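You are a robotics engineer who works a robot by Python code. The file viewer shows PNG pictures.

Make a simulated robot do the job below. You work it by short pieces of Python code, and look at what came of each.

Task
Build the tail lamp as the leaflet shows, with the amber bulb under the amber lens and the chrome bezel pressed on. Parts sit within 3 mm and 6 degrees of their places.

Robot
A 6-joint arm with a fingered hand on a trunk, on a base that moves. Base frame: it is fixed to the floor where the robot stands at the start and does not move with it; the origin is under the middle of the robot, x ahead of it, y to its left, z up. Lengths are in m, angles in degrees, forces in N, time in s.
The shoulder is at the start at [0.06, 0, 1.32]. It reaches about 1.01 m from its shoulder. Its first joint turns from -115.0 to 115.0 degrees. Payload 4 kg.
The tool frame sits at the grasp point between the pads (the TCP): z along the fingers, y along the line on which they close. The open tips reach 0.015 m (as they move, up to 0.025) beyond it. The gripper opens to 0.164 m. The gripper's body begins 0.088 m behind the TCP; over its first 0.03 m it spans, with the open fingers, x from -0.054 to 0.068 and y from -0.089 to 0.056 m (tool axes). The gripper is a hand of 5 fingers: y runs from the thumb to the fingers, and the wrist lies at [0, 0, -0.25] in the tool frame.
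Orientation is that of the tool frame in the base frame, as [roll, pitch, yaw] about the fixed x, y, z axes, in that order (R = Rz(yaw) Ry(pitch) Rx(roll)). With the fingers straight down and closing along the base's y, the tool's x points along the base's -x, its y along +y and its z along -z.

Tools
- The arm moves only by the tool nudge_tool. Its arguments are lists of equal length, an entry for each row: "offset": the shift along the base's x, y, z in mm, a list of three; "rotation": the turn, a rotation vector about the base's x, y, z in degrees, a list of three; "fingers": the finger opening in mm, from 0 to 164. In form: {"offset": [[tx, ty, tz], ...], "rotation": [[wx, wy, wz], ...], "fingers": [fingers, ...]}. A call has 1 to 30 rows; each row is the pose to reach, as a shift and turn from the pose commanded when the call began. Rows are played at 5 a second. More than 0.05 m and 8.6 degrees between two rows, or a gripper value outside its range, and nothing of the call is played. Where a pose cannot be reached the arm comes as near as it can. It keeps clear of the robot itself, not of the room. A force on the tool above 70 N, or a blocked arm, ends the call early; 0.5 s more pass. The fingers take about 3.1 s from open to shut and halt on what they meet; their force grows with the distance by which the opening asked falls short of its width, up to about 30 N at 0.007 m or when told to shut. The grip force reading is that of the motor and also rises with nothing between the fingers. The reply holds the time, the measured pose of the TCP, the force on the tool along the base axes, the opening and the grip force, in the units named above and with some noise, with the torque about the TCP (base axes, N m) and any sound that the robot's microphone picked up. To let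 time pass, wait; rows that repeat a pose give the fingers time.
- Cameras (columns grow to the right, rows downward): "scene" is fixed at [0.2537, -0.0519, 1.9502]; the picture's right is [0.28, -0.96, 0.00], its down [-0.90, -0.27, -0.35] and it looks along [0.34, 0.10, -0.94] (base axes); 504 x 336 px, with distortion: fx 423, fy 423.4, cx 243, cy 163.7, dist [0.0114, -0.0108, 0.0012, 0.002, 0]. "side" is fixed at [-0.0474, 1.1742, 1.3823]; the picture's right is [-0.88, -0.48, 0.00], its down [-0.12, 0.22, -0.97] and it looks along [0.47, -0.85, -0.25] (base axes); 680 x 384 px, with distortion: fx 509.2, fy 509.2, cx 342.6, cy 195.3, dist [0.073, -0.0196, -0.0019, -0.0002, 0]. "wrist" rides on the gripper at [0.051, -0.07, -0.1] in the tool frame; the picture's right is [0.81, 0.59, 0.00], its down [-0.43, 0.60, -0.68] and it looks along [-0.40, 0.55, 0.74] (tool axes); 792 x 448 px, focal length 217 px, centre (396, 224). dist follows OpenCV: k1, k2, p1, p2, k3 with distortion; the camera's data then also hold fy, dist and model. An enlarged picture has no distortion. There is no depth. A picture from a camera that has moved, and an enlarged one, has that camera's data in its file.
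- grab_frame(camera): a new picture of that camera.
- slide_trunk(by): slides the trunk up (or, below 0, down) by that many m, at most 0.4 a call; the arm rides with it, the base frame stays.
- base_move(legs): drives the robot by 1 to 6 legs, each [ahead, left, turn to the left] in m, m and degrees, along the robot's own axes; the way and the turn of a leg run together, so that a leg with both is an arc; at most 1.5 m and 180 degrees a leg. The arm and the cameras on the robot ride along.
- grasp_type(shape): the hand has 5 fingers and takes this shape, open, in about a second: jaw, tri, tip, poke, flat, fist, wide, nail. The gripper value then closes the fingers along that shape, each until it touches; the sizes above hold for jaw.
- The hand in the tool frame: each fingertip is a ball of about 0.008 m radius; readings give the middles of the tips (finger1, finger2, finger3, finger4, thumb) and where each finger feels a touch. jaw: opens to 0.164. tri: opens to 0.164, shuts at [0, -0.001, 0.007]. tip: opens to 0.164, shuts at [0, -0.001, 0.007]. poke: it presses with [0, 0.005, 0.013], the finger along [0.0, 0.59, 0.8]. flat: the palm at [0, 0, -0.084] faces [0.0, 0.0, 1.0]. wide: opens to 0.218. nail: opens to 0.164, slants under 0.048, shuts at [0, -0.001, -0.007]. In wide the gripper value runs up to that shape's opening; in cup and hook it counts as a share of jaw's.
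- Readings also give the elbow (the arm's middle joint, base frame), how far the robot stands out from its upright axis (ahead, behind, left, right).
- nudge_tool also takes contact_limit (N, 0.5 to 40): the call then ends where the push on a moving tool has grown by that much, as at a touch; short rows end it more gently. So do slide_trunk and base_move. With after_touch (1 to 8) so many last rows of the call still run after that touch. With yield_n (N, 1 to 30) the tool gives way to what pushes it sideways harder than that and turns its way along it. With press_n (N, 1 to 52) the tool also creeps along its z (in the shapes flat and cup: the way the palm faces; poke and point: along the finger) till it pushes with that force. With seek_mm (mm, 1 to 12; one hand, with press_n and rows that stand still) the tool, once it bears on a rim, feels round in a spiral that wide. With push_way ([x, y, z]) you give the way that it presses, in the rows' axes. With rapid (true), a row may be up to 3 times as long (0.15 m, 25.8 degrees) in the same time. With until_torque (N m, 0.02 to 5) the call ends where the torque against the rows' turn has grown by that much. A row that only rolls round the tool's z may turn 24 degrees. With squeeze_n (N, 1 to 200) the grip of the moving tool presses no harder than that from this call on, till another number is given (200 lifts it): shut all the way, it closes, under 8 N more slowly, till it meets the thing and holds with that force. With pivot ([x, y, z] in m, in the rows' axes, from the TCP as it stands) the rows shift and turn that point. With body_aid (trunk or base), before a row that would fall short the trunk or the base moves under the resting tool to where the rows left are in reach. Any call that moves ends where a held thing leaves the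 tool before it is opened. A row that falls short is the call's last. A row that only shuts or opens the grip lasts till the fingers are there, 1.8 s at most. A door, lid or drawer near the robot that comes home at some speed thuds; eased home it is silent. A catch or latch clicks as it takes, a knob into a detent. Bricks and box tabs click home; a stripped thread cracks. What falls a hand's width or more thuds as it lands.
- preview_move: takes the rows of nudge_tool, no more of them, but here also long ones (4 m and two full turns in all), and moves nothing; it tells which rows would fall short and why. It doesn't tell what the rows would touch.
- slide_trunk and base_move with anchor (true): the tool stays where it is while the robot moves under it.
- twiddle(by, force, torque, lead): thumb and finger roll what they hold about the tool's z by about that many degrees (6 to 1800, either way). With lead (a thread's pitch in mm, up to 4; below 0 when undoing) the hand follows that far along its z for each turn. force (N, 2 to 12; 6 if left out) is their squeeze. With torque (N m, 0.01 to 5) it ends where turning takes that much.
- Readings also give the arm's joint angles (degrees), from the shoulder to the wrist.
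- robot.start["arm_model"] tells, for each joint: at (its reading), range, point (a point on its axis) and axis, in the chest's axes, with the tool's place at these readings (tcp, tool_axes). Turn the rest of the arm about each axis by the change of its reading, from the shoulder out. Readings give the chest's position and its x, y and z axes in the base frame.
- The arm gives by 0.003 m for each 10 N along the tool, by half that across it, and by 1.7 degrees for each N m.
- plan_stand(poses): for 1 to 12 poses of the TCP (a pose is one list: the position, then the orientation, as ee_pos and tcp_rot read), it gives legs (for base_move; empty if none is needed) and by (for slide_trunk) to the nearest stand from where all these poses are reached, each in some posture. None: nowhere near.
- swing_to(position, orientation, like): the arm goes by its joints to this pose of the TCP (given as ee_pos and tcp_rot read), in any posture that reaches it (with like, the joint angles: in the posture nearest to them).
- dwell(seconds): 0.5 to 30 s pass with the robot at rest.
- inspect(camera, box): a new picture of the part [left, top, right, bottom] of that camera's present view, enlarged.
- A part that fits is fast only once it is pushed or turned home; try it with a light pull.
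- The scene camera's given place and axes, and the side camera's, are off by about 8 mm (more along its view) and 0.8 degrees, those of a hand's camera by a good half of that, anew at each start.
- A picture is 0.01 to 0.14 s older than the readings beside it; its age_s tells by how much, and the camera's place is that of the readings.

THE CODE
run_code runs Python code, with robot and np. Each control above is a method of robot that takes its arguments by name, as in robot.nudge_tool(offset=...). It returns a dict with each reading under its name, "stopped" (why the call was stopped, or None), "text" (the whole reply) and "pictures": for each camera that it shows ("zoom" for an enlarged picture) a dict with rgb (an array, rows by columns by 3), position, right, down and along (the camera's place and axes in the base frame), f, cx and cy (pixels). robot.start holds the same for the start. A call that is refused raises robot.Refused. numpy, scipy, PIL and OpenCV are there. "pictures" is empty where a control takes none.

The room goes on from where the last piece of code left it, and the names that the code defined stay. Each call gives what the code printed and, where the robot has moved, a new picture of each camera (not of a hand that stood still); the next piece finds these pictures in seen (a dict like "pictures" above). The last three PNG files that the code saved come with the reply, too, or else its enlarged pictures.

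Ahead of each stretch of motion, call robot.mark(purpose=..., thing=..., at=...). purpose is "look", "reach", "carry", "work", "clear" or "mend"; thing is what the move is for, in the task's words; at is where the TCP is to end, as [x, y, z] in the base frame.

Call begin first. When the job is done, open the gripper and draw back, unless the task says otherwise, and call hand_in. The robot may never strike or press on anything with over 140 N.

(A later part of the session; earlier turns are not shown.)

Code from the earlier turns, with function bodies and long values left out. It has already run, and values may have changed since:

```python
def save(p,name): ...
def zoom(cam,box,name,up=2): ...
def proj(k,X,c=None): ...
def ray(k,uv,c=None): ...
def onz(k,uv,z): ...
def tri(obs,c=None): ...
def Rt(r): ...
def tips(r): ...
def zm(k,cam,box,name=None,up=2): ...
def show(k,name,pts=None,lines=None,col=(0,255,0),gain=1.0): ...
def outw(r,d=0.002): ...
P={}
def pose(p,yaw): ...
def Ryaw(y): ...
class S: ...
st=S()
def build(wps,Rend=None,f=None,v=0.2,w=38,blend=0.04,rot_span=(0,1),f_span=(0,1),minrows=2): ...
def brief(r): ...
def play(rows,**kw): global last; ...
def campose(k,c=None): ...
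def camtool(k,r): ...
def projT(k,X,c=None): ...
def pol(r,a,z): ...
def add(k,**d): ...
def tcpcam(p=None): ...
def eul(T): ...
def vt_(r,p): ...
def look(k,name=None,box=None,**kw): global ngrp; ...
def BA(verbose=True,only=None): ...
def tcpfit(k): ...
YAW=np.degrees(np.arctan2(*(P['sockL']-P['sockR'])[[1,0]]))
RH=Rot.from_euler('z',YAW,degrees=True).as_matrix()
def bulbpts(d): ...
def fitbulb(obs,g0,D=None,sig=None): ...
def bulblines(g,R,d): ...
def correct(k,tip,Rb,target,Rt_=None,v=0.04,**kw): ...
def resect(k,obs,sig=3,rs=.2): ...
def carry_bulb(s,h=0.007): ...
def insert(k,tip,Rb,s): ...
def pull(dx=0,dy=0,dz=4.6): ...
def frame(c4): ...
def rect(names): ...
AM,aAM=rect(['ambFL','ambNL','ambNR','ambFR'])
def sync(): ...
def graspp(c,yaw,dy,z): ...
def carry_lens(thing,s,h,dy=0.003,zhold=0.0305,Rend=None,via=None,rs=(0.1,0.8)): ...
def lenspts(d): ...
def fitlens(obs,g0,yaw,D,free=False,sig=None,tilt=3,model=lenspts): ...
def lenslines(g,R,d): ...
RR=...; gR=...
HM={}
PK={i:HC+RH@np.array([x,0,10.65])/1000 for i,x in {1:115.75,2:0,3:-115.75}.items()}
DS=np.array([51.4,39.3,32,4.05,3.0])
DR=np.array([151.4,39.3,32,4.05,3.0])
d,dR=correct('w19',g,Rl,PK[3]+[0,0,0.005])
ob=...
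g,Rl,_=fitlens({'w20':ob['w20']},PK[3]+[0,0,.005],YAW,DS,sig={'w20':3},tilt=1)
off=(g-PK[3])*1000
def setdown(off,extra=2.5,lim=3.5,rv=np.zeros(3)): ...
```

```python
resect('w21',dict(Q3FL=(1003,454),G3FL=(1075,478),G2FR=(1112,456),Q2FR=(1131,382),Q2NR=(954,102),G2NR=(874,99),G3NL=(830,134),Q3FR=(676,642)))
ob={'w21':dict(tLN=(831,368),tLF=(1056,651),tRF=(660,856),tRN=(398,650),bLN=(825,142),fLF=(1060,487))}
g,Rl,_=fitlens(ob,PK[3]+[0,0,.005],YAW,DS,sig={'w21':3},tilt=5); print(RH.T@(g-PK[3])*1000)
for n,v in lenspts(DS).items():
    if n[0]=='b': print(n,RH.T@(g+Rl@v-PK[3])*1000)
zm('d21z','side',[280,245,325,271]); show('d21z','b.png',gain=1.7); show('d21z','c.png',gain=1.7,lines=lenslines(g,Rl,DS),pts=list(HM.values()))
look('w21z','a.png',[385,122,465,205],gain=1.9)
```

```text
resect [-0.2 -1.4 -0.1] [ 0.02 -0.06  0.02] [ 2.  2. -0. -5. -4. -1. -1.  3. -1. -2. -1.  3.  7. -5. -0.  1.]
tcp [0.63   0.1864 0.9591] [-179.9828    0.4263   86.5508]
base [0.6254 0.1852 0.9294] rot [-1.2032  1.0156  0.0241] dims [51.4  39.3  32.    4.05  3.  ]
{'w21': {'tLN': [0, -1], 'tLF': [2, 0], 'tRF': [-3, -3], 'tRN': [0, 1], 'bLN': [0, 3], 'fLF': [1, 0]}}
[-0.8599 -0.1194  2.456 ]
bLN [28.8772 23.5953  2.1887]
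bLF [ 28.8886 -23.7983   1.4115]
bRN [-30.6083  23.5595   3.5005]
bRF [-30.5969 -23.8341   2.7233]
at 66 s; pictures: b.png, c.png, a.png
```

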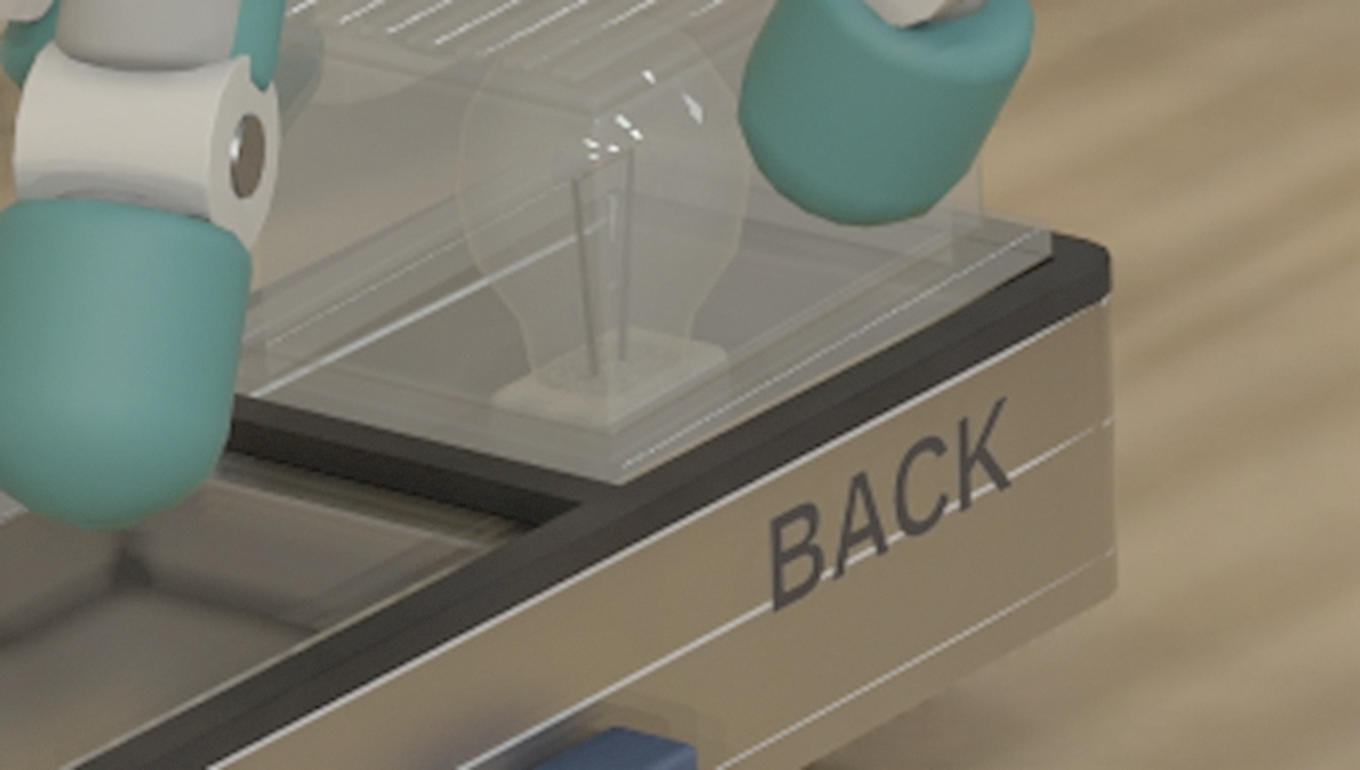

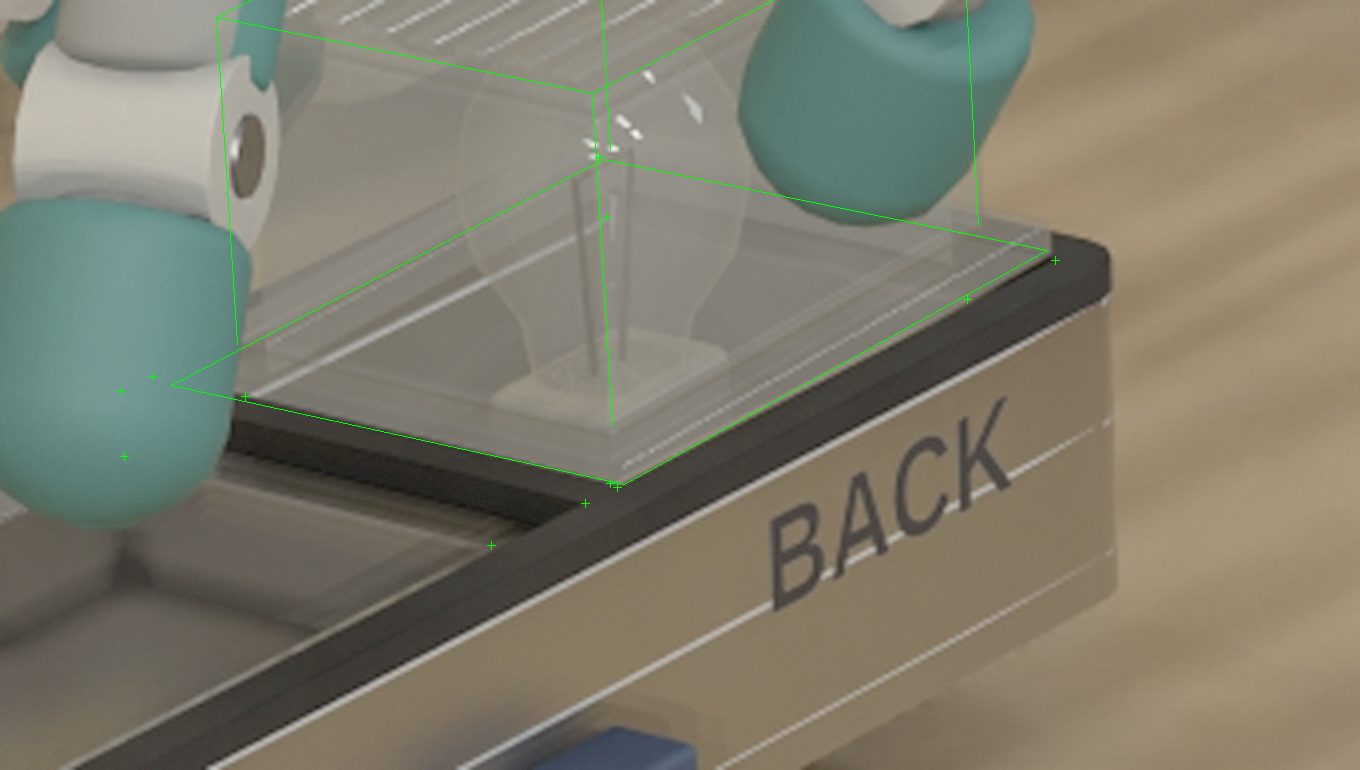

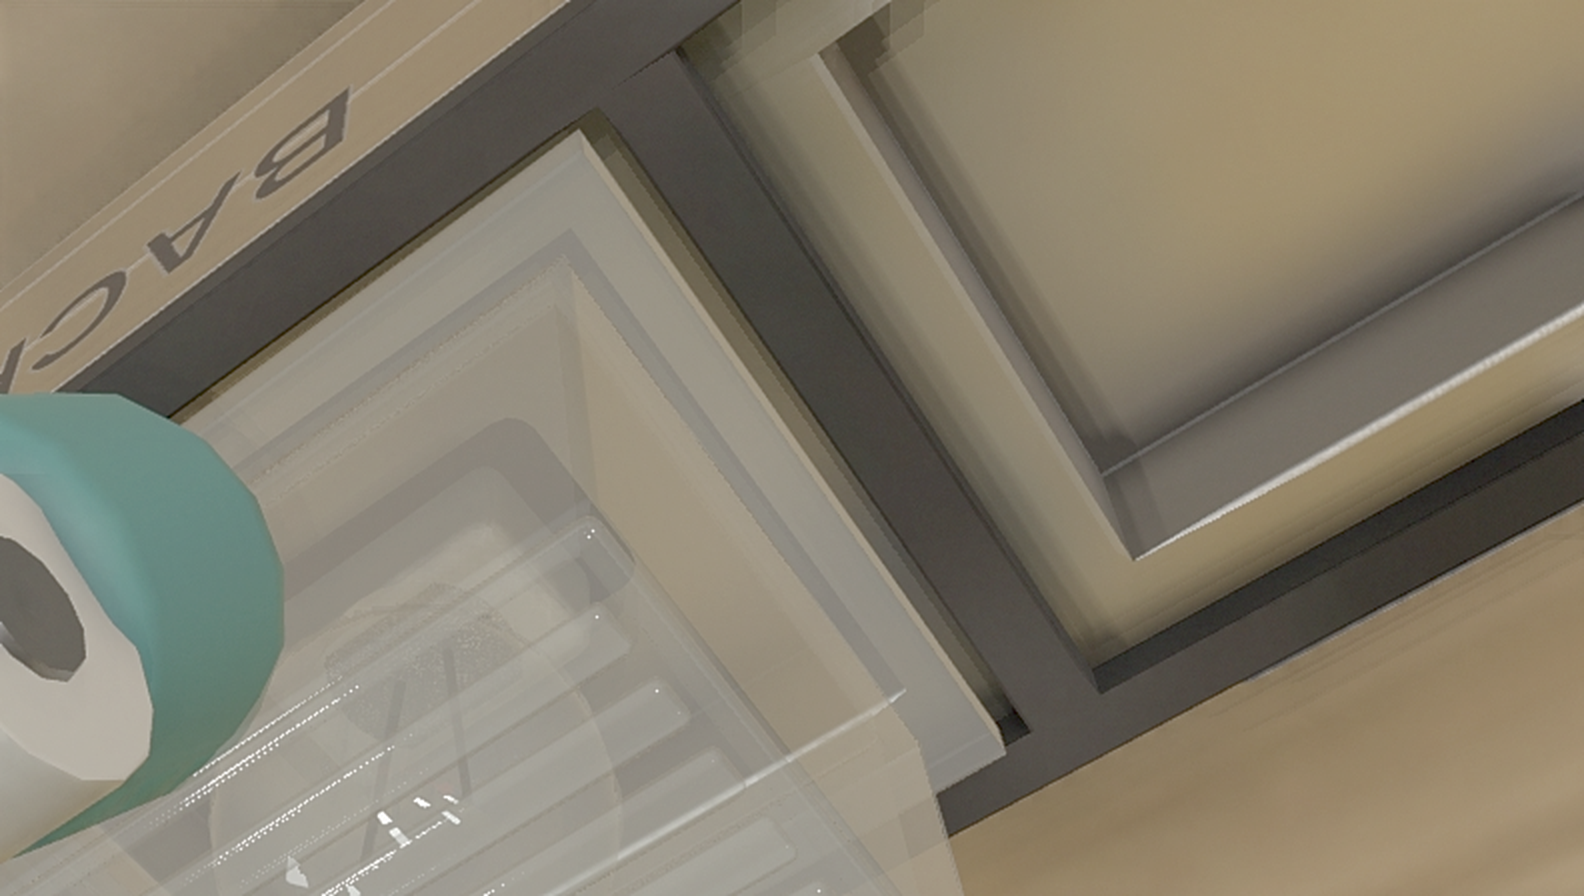

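```python
robot.mark(purpose='carry',thing='clear lens',at=[0.629,0.187,0.957])
zq=[0.2,0.2,-0.8,-1.8,-2.8,-3.8,-4.5]
r=play(dict(offset=[[-0.5,0.5 if i==0 else 0.9,z] for i,z in enumerate(zq)],rotation=[[0,0,0]]*len(zq),fingers=[st.f]*len(zq)),contact_limit=4)
zm('d22','side',[280,245,325,271]); show('d22','b.png',gain=1.7,lines=lenslines(PK[3],RH,DS))
look('w22','a.png',[385,122,465,205],gain=1.9)
```

```text
{'stopped': "stopped in row 6: the force on the tool changed by as much as was asked; the commanded pose now lies on the row's line, as far along as the tool got", 't': 67.6, 'ee_pos': [0.6295, 0.1875, 0.9588], 'tcp_rot': [179.9, 0.4, 86.6], 'wrist_force': [0.1, -1.0, 0.4], 'ft_torque': [0.01, 0.01, 0.01], 'width': 0.0445, 'grasp_force': 11.4, 'fingertips': [[0.0991, -0.0315, -0.0002], [0.016, 0.0223, 0.0065], [-0.0164, 0.0216, 0.0061], [-0.0891, -0.0291, 0.005], [0.0009, -0.0288, 0.0059]], 'touch': [None, [0.0158, 0.0156, 0.0062], [-0.0168, 0.0166, 0.0057], None, [0.0003, -0.0239, 0.0064]], 'joint angles': [-24.1, 40.5, 0.0, 115.4, -0.9, 24.1, 28.2], "joints allow a turn about the tool's z of": [140.0, -200.0], 'stopped in row 6': "the force on the tool changed by as much as was asked; the commanded pose now lies on the row's line, as far along as the tool got"}
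at 68 s; pictures: scene, wrist, side, b.png, a.png
```

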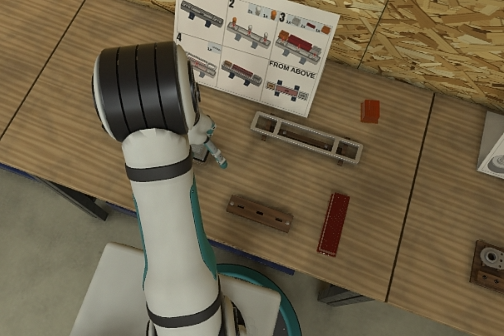

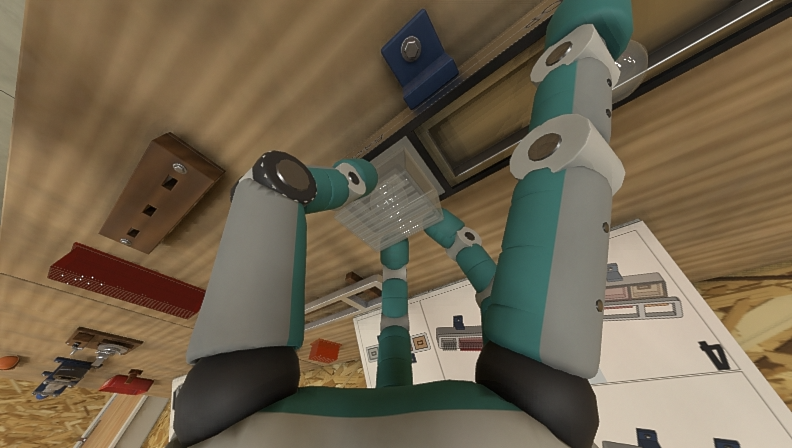

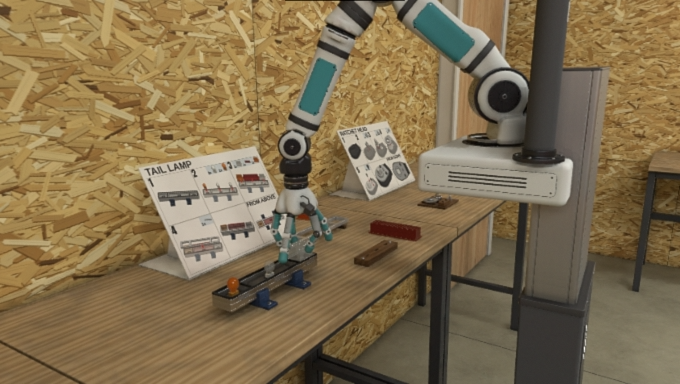

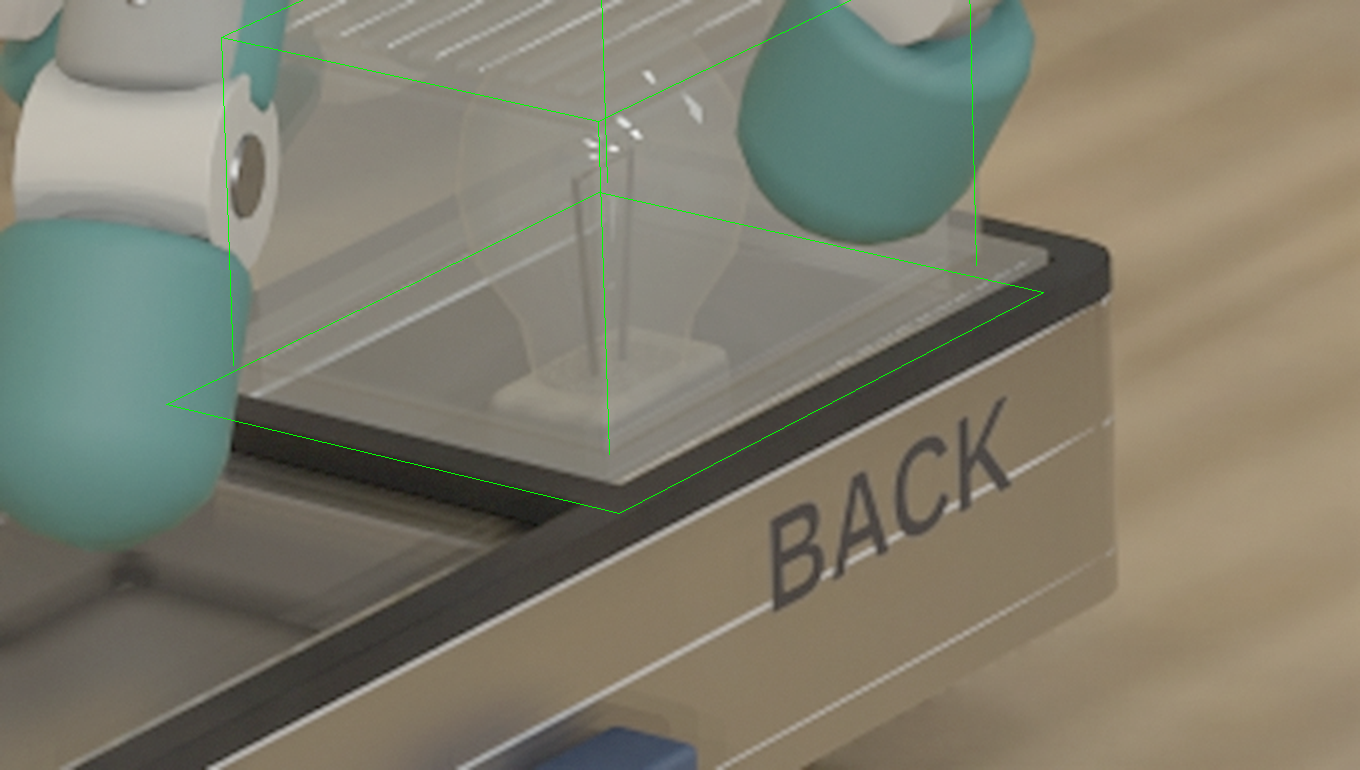

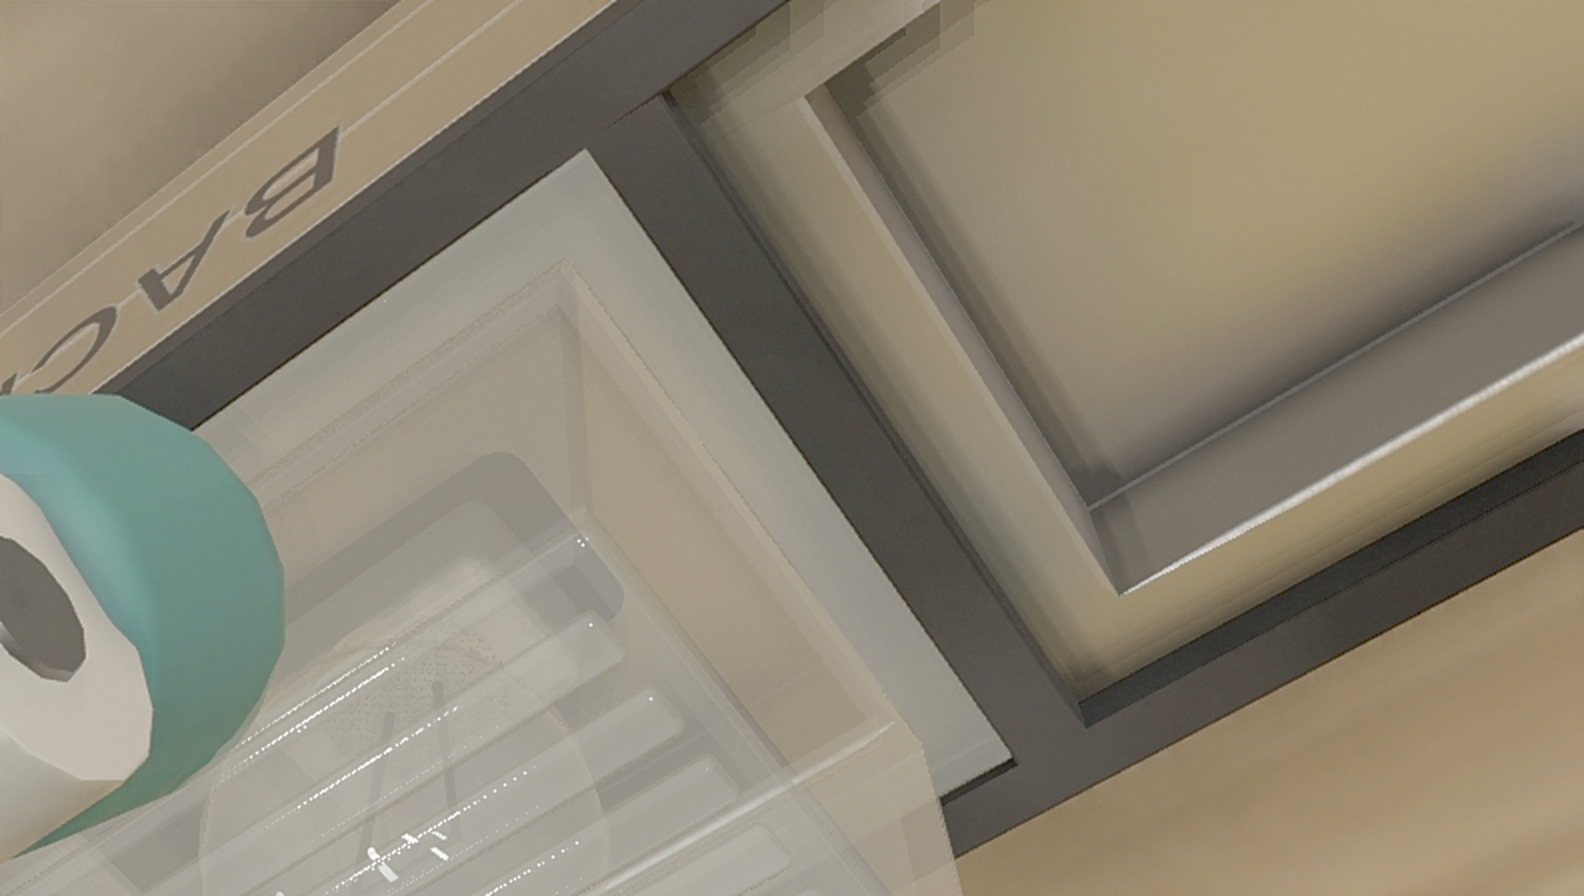

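```python
zm('wl','scene',[330,50,456,134]); show('wl','a.png',gain=1.4)
zm('wl2','side',[270,180,383,244]); show('wl2','b.png',gain=1.4)
```

```text
at 68 s; pictures: a.png, b.png
```

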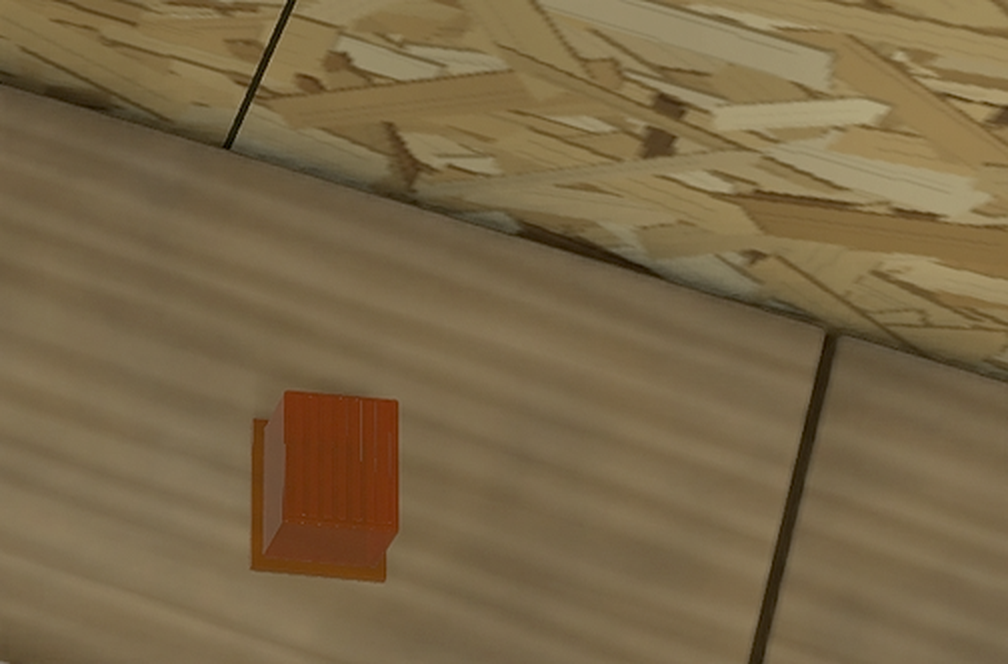

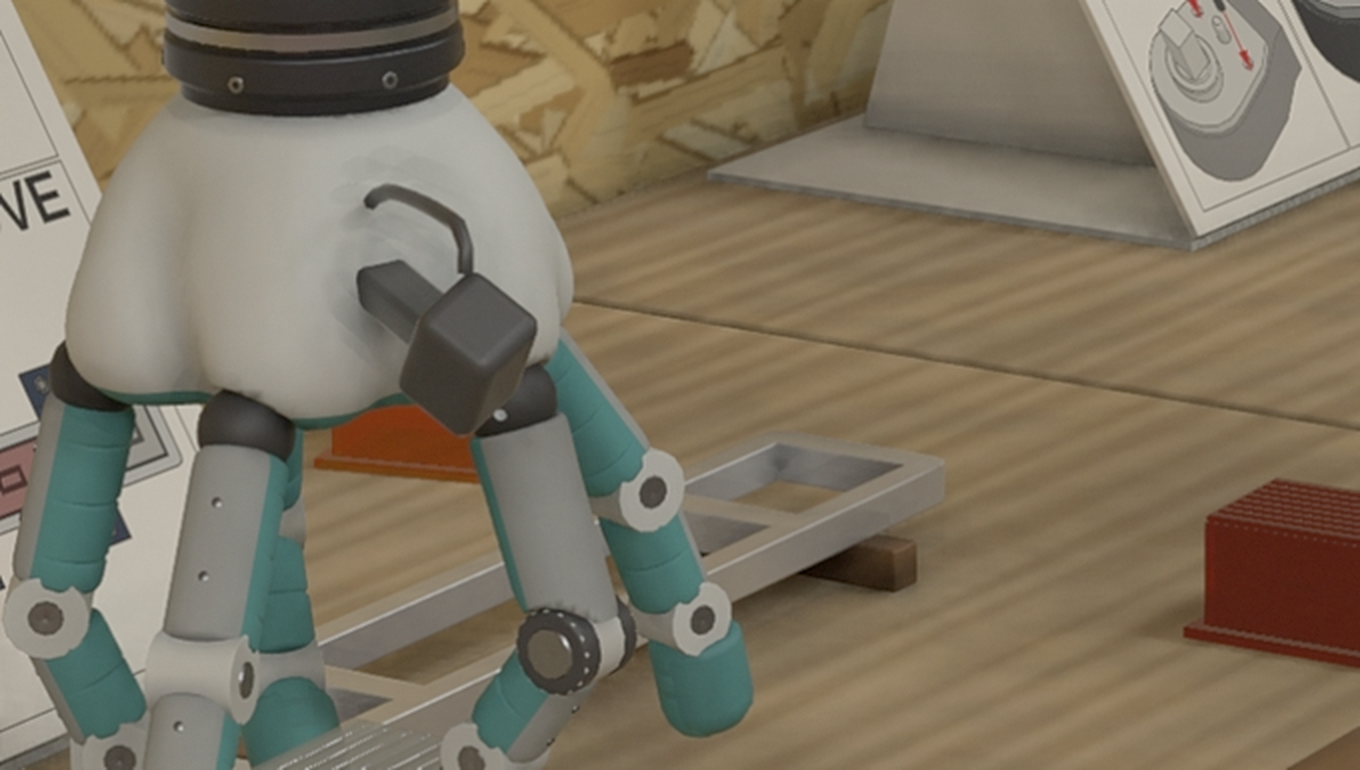

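```python
print([onz('wl',uv,0.88) for uv in [(0,83),(226,148),(520,237),(830,333)]])
gA,RA,_=fitlens({'wl':dict(tRF=(285,391),tRN=(399,400),tLF=(283,521),tLN=(399,530),fRF=(253,419),bLF=(250,570),bLN=(385,582)),'zd':dict(tRF=(427,178),tRN=(484,142),tLF=(595,191),tLN=(646,155),bRF=(412,288),bLF=(604,305),fLN=(666,253))},AM-[0,0,.032],190,DS,tilt=.05)
print(np.degrees(np.arctan2(RA[1,0],RA[0,0])),np.degrees(np.arctan2(RR[1,0],RR[0,0])))
```

```text
[array([ 1.0274, -0.0943,  0.88  ]), array([ 1.0229, -0.1823,  0.88  ]), array([ 1.0152, -0.295 ,  0.88  ]), array([ 1.0064, -0.4112,  0.88  ])]
base [ 0.8847 -0.2423  0.8801] rot [-0.0004 -0.0015  0.2344] dims [51.4  39.3  32.    4.05  3.  ]
{'wl': {'tRF': [1, 0], 'tRN': [-2, 1], 'tLF': [2, -1], 'tLN': [-1, 0], 'fRF': [1, 0], 'bLF': [0, 0], 'bLN': [-2, 0]}, 'zd': {'tRF': [1, -1], 'tRN': [-2, 1], 'tLF': [-1, 1], 'tLN': [0, 1], 'bRF': [0, 0], 'bLF': [1, 0], 'fLN': [0, -3]}}
-169.7656069294208 178.30069462065066
at 68 s; pictures: none, as the robot has not moved
```

```python
robot.mark(purpose='clear',thing='clear lens',at=[0.629,0.187,1.0])
r=play(dict(offset=[[0,0,0]],rotation=[[0,0,0]],fingers=[60])); sync()
zm('d23','side',[280,245,325,271]); show('d23','b.png',gain=1.7,lines=lenslines(PK[3],RH,DS))
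aR=178.3
g=gR+Ryaw(aR).apply([0.0075,0.003,0]); g[2]=0.9105
robot.mark(purpose='reach',thing='red lens',at=g.round(4).tolist())
p0=st.p.copy()
rows=build([[p0[0],p0[1],1.015],[g[0],g[1],0.99],g],Ryaw(aR),f=62,v=0.18,blend=[0.03,0.04],rot_span=(0.13,0.85))
print(robot.preview_move(**rows)['text'][:60])
r=play(rows)
look('w24','a.png',[200,40,600,330],lines=None,gain=1.3); show('w24','a.png',lines=lenslines(gR,RR,DR),gain=1.4)
zm('d24','side',[280,245,325,271]); show('d24','c.png',gain=1.7,lines=lenslines(PK[3],RH,DS))
```

```text
{'stopped': None, 't': 69.1, 'ee_pos': [0.629, 0.187, 0.959], 'tcp_rot': [179.9, 0.4, 86.6], 'wrist_force': [0.4, 1.1, -0.5], 'mean force': [0.28, -0.36, 0.24], 'ft_torque': [0.0, -0.02, 0.01], 'width': 0.0626, 'grasp_force': 0.0, 'fingertips': [[0.1089, -0.0345, -0.0072], [0.0218, 0.0308, 0.0058], [-0.0221, 0.0307, 0.0062], [-0.1114, -0.036, -0.0101], [0.0009, -0.0375, 0.0064]], 'joint angles': [-24.0, 40.4, 0.0, 115.5, -0.9, 24.0, 28.1], "joints allow a turn about the tool's z of": [140.0, -200.0]}
sync [0.6291 0.1869 0.9593] [0.629, 0.187, 0.959] [0.629  0.1872 0.959 ]
every row is in reach
fingertips at the last pose, as now be
{'stopped': None, 't': 73.8, 'ee_pos': [0.5344, -0.2124, 0.9084], 'tcp_rot': [179.9, -0.1, 178.6], 'wrist_force': [-0.5, 0.0, -0.1], 'ft_torque': [-0.02, -0.01, 0.0], 'width': 0.0645, 'grasp_force': 0.1, 'fingertips': [[0.1089, -0.0345, -0.0072], [0.0226, 0.0315, 0.0054], [-0.0233, 0.0319, 0.0053], [-0.1117, -0.0361, -0.0104], [0.0001, -0.0397, 0.0053]], 'joint angles': [33.1, 43.7, 0.0, 125.2, 0.8, 11.3, -122.6], "joints allow a turn about the tool's z of": [290.0, -50.0]}
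at 74 s; pictures: scene, wrist, side, b.png, a.png, c.png
```

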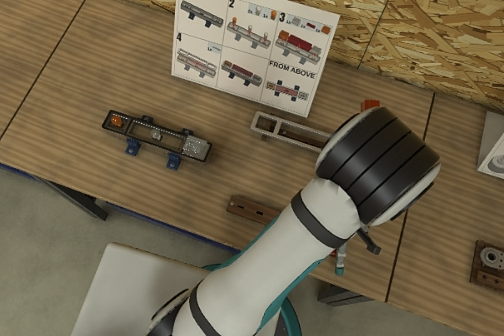

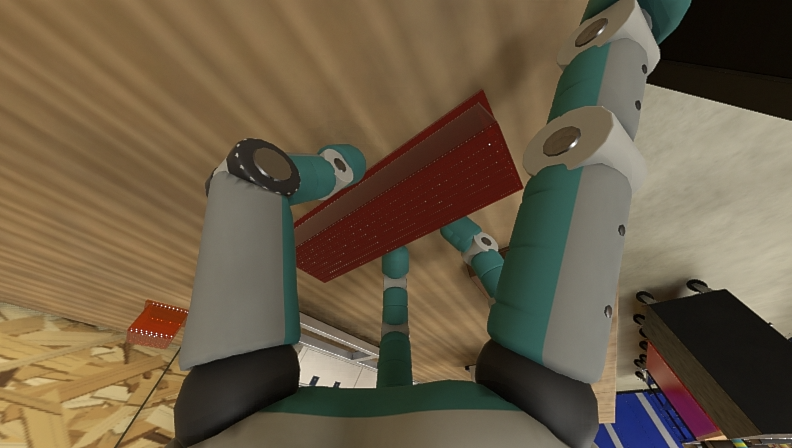

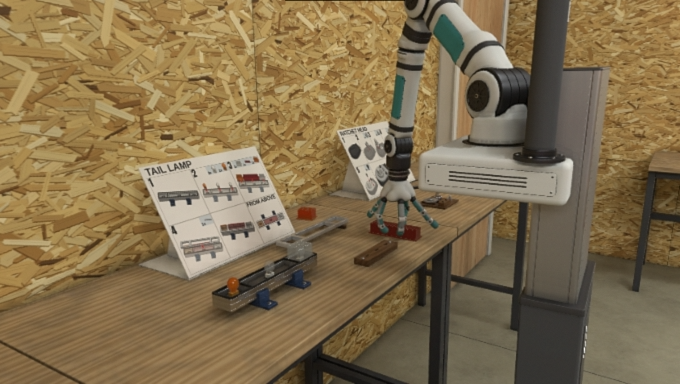

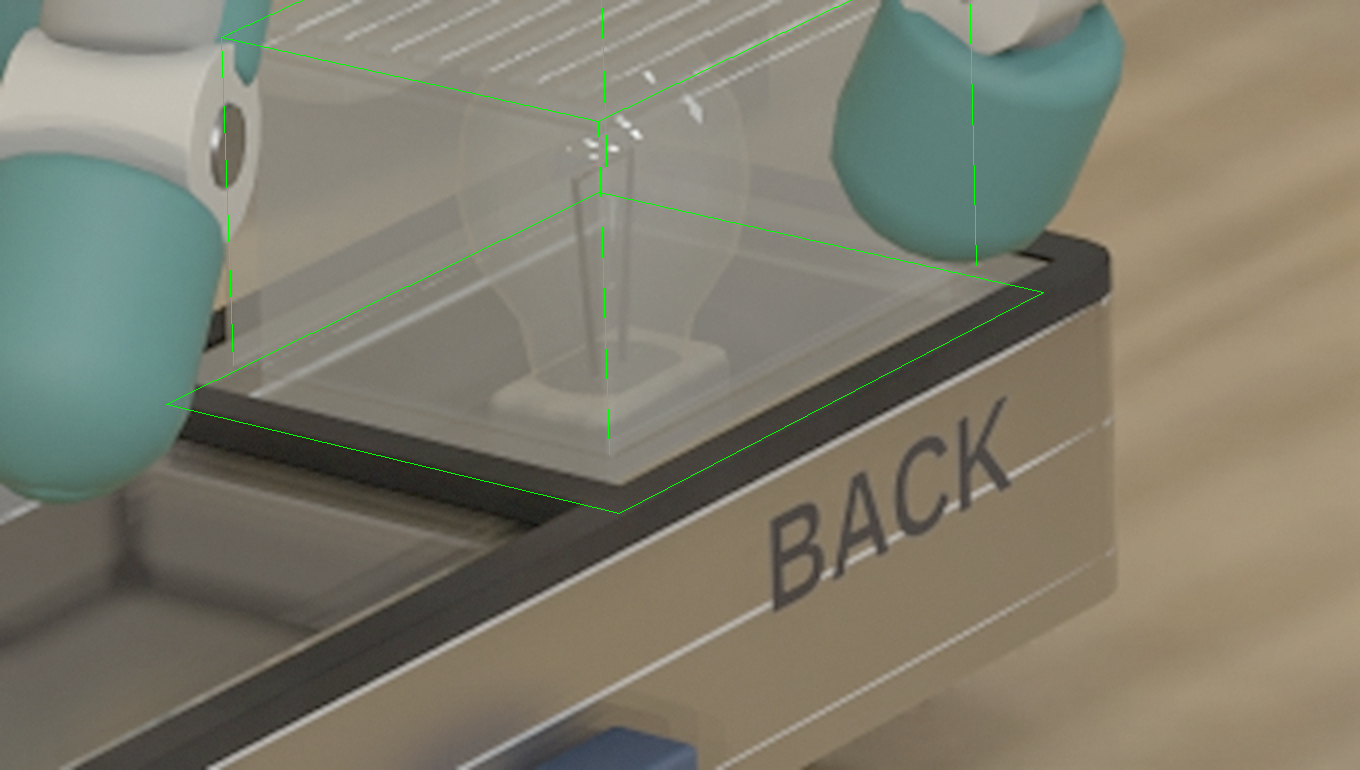

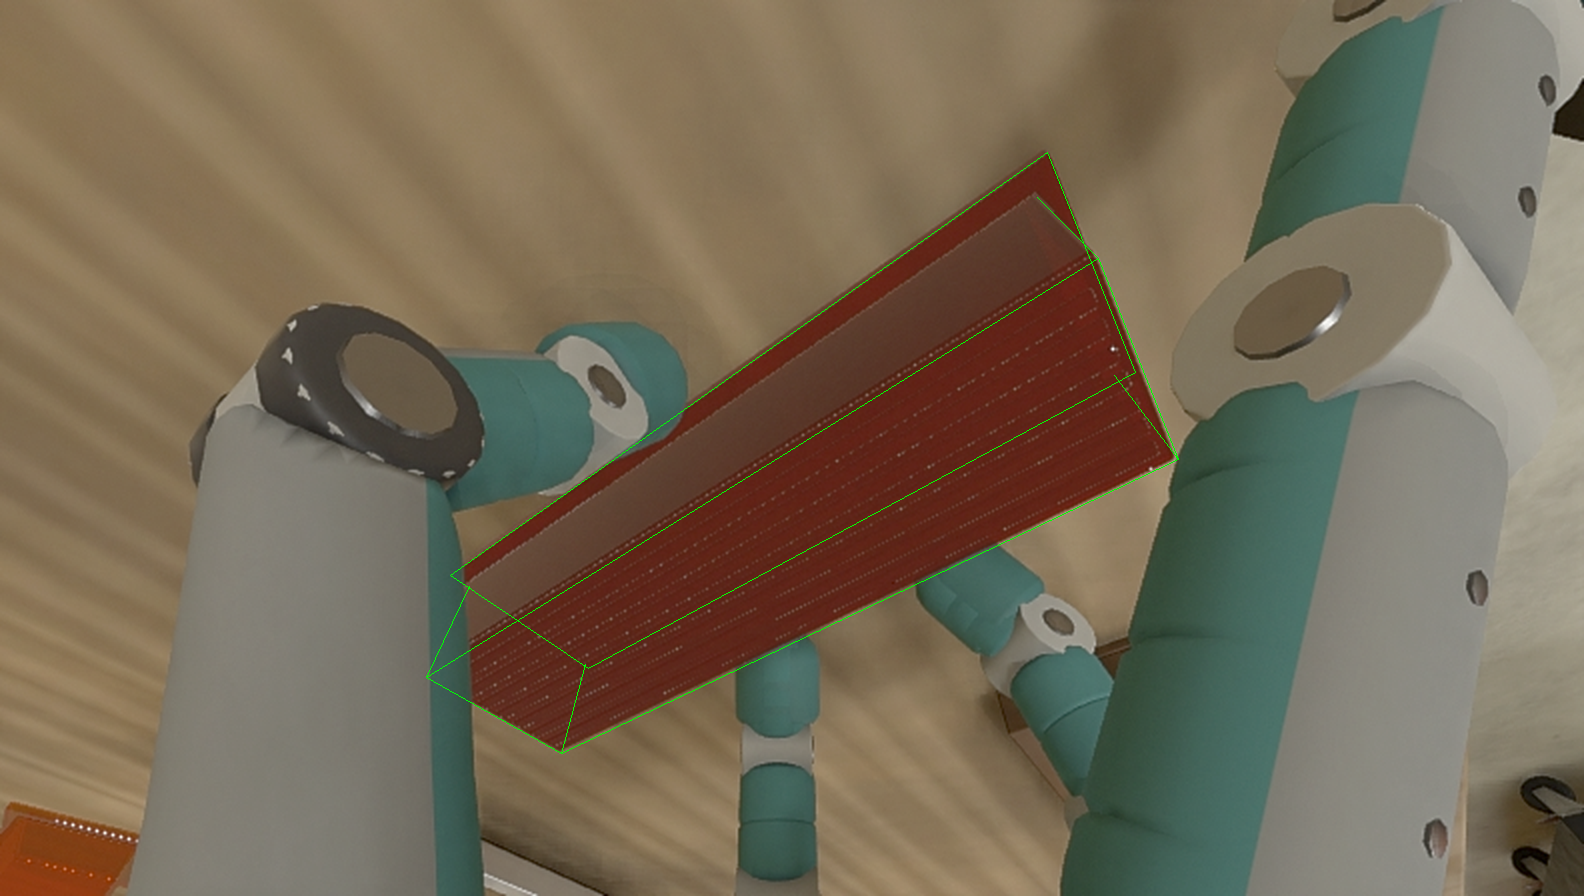

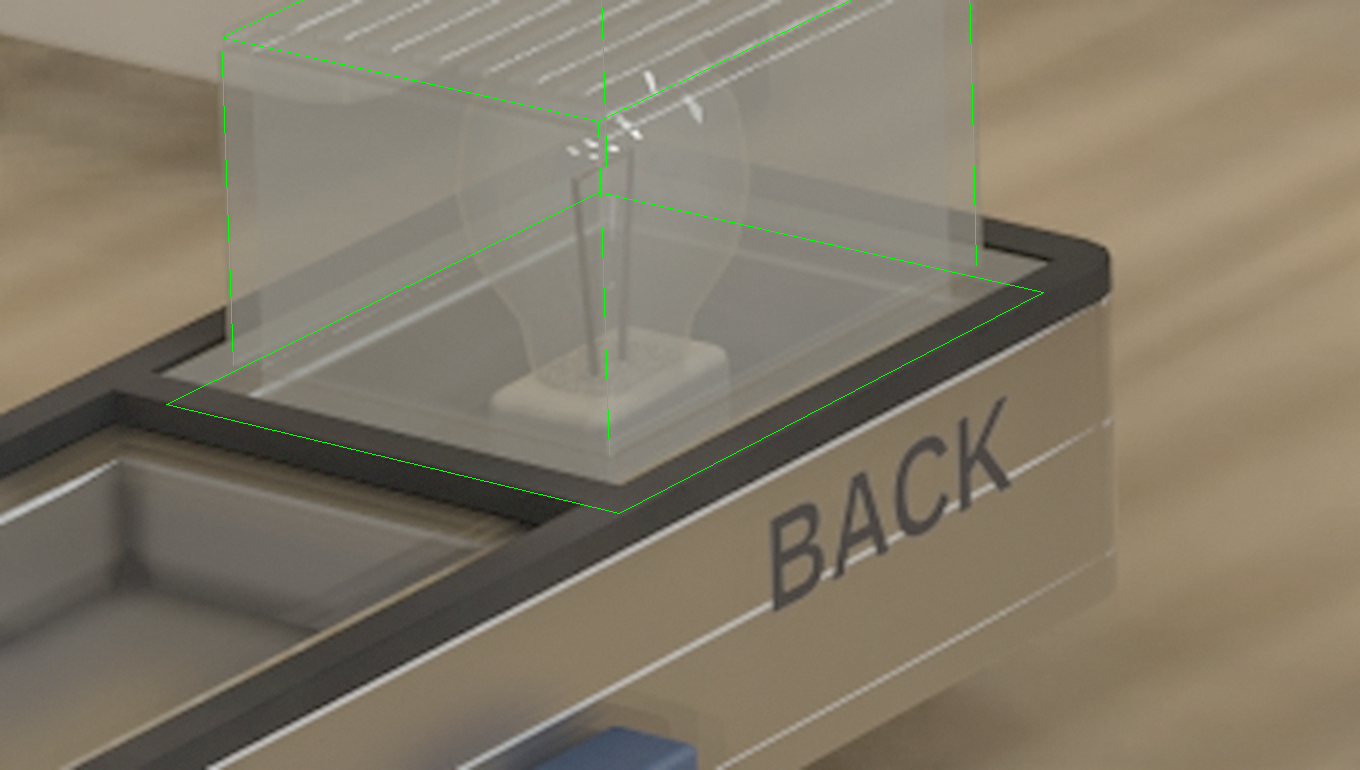

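```python
for n,v in lenspts(DR).items(): P['R'+n]=gR+RR@v
resect('w24',dict(RbLN=(1047,151),RtLN=(1097,256),RtLF=(1177,457),RtRF=(562,752)))
o,T=tcpfit('w24'); rel=T.T@(gR-o)*1000; print('lens base in tool',rel)
dx=Ryaw(aR).apply([rel[0]+7.5,0,0]); d=dx+[0,0,(0.9100-o[2])*1000]; print(d); d=np.clip(d,-3,3)
r=play(dict(offset=[(d*.6).tolist()]+[d.tolist()]*5,rotation=[[0,0,0]]*6,fingers=[57,50,45,42,42,42]),squeeze_n=6)
look('w25','a.png',[200,40,600,330],gain=1.4,lines=lenslines(gR,RR,DR))
zm('d25','side',[340,200,453,264]); show('d25','b.png',gain=1.5,lines=lenslines(gR,RR,DR))
```

```text
resect [ 0.1  0.3 -0.1] [-0.01 -0.01  0.02] [-1.  0.  1.  0.  0.  0. -1. -0.]
tcp [ 0.5331 -0.2106  0.9084] [179.87    -0.1754 178.4879]
lens base in tool [-7.4249 -0.579  28.332 ]
[-0.0751  0.0022  1.5552]
{'stopped': None, 't': 77.9, 'ee_pos': [0.5333, -0.2112, 0.9114], 'tcp_rot': [179.9, -0.1, 178.6], 'wrist_force': [0.9, -0.7, 0.2], 'mean force': [-0.14, 0.04, 0.0], 'ft_torque': [-0.01, -0.02, 0.02], 'width': 0.0452, 'grasp_force': 5.7, 'fingertips': [[0.093, -0.0309, 0.003], [0.0167, 0.0231, 0.0061], [-0.0159, 0.0228, 0.0058], [-0.0935, -0.0301, 0.0042], [-0.0003, -0.0289, 0.0059]], 'touch': [None, [0.0173, 0.0175, 0.0061], [-0.0162, 0.016, 0.0061], None, [0.0003, -0.0231, 0.0054]], 'joint angles': [33.0, 43.3, 0.0, 125.4, 0.8, 11.4, -122.5], "joints allow a turn about the tool's z of": [290.0, -50.0]}
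at 78 s; pictures: scene, wrist, side, a.png, b.png
```

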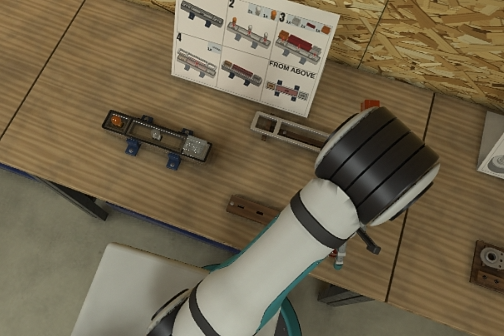

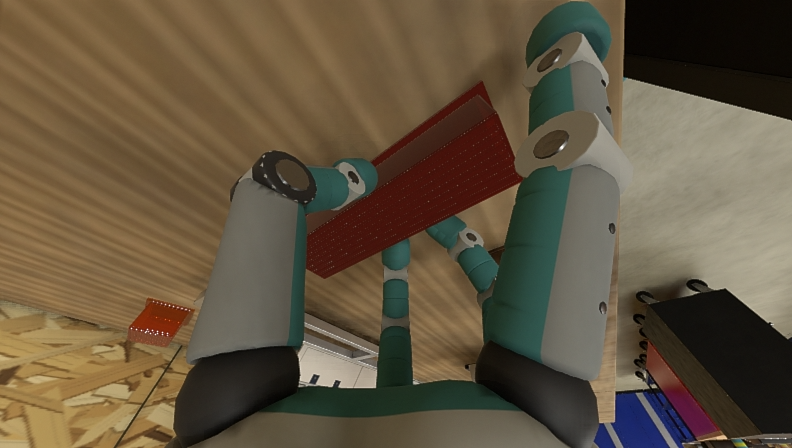

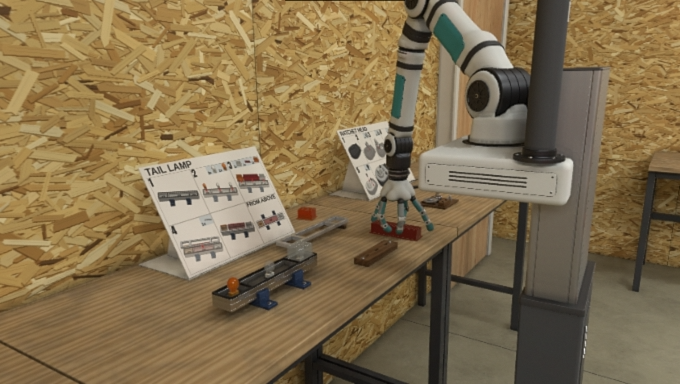

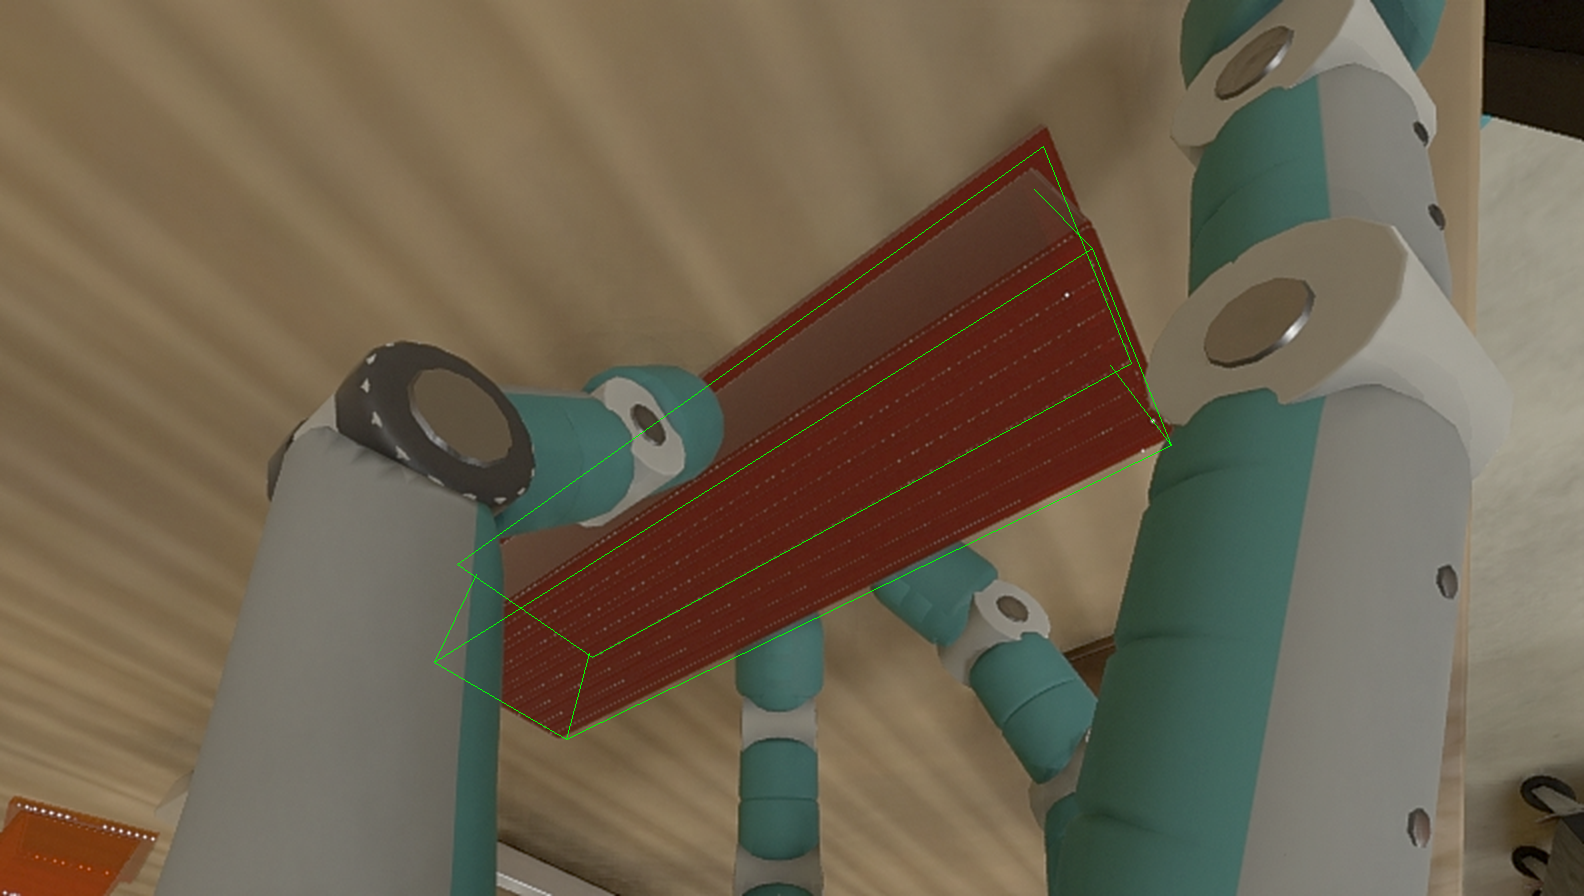

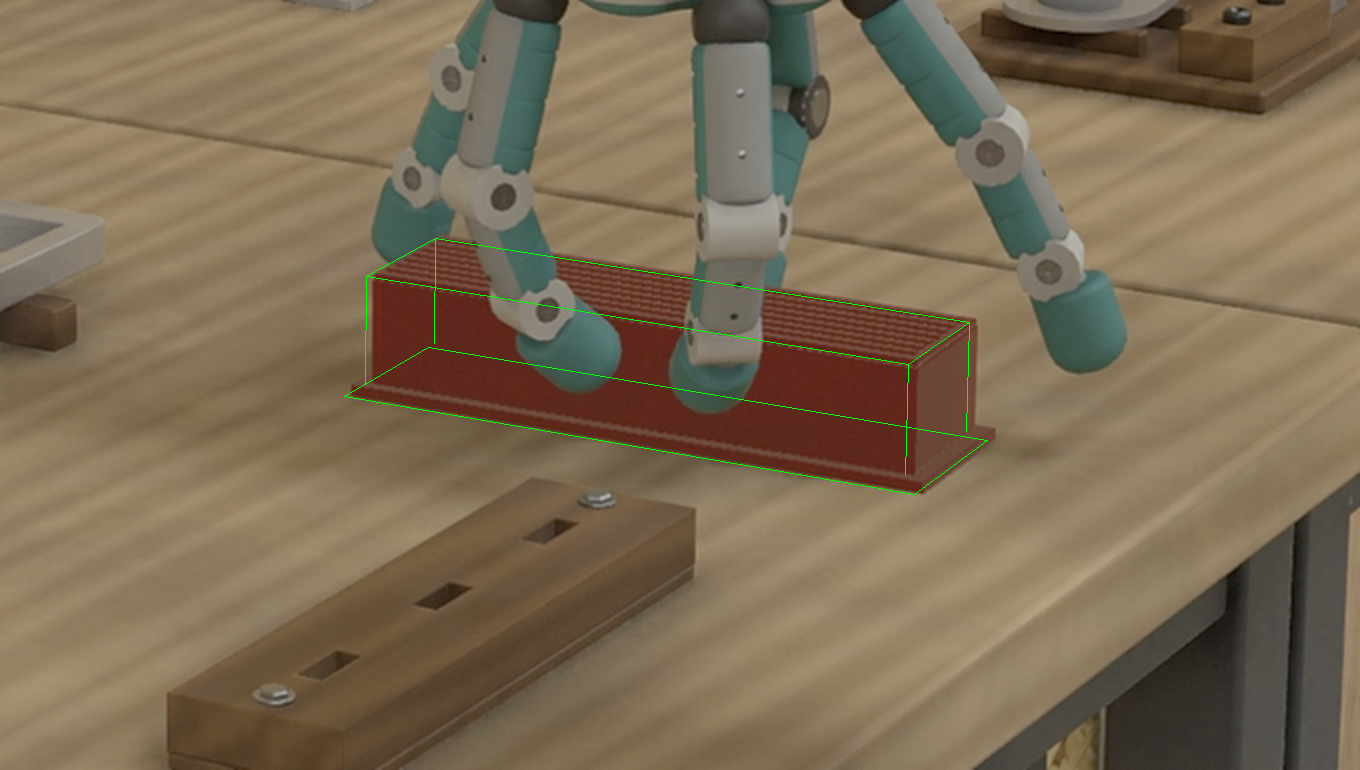

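```python
s=PK[2]+RH@np.array([0.0065,0,0])
robot.mark(purpose='carry',thing='red lens',at=[0.636,0.308,0.957])
e=graspp(s,YAW,0.003,0.998); p0=st.p.copy(); st.f=37
r=play(build([[p0[0],p0[1],1.03],[e[0],e[1],1.03],e],Ryaw(YAW),v=0.17,blend=[0.06,0.028],rot_span=(0.1,0.75)),squeeze_n=11)
look('w26','a.png',[200,40,600,330],gain=1.5,pts=list(HM.values()))
zm('d26','side',[205,225,325,309]); show('d26','b.png',gain=1.6)
```

```text
{'stopped': None, 't': 83.8, 'ee_pos': [0.6374, 0.3071, 0.996], 'tcp_rot': [179.7, -0.1, 86.8], 'wrist_force': [0.4, 0.3, 0.1], 'ft_torque': [0.0, 0.0, 0.02], 'width': 0.043, 'grasp_force': 10.5, 'fingertips': [[0.0889, -0.0296, 0.0044], [0.0158, 0.0221, 0.0062], [-0.0162, 0.0221, 0.0057], [-0.0892, -0.0295, 0.0051], [-0.0003, -0.0289, 0.0059]], 'touch': [None, [0.0154, 0.0167, 0.0058], [-0.0155, 0.0159, 0.0064], None, [-0.0003, -0.024, 0.0062]], 'joint angles': [-35.5, 41.5, 0.0, 103.9, 0.1, 34.3, 38.6], "joints allow a turn about the tool's z of": [130.0, -210.0]}
at 84 s; pictures: scene, wrist, side, a.png, b.png
```

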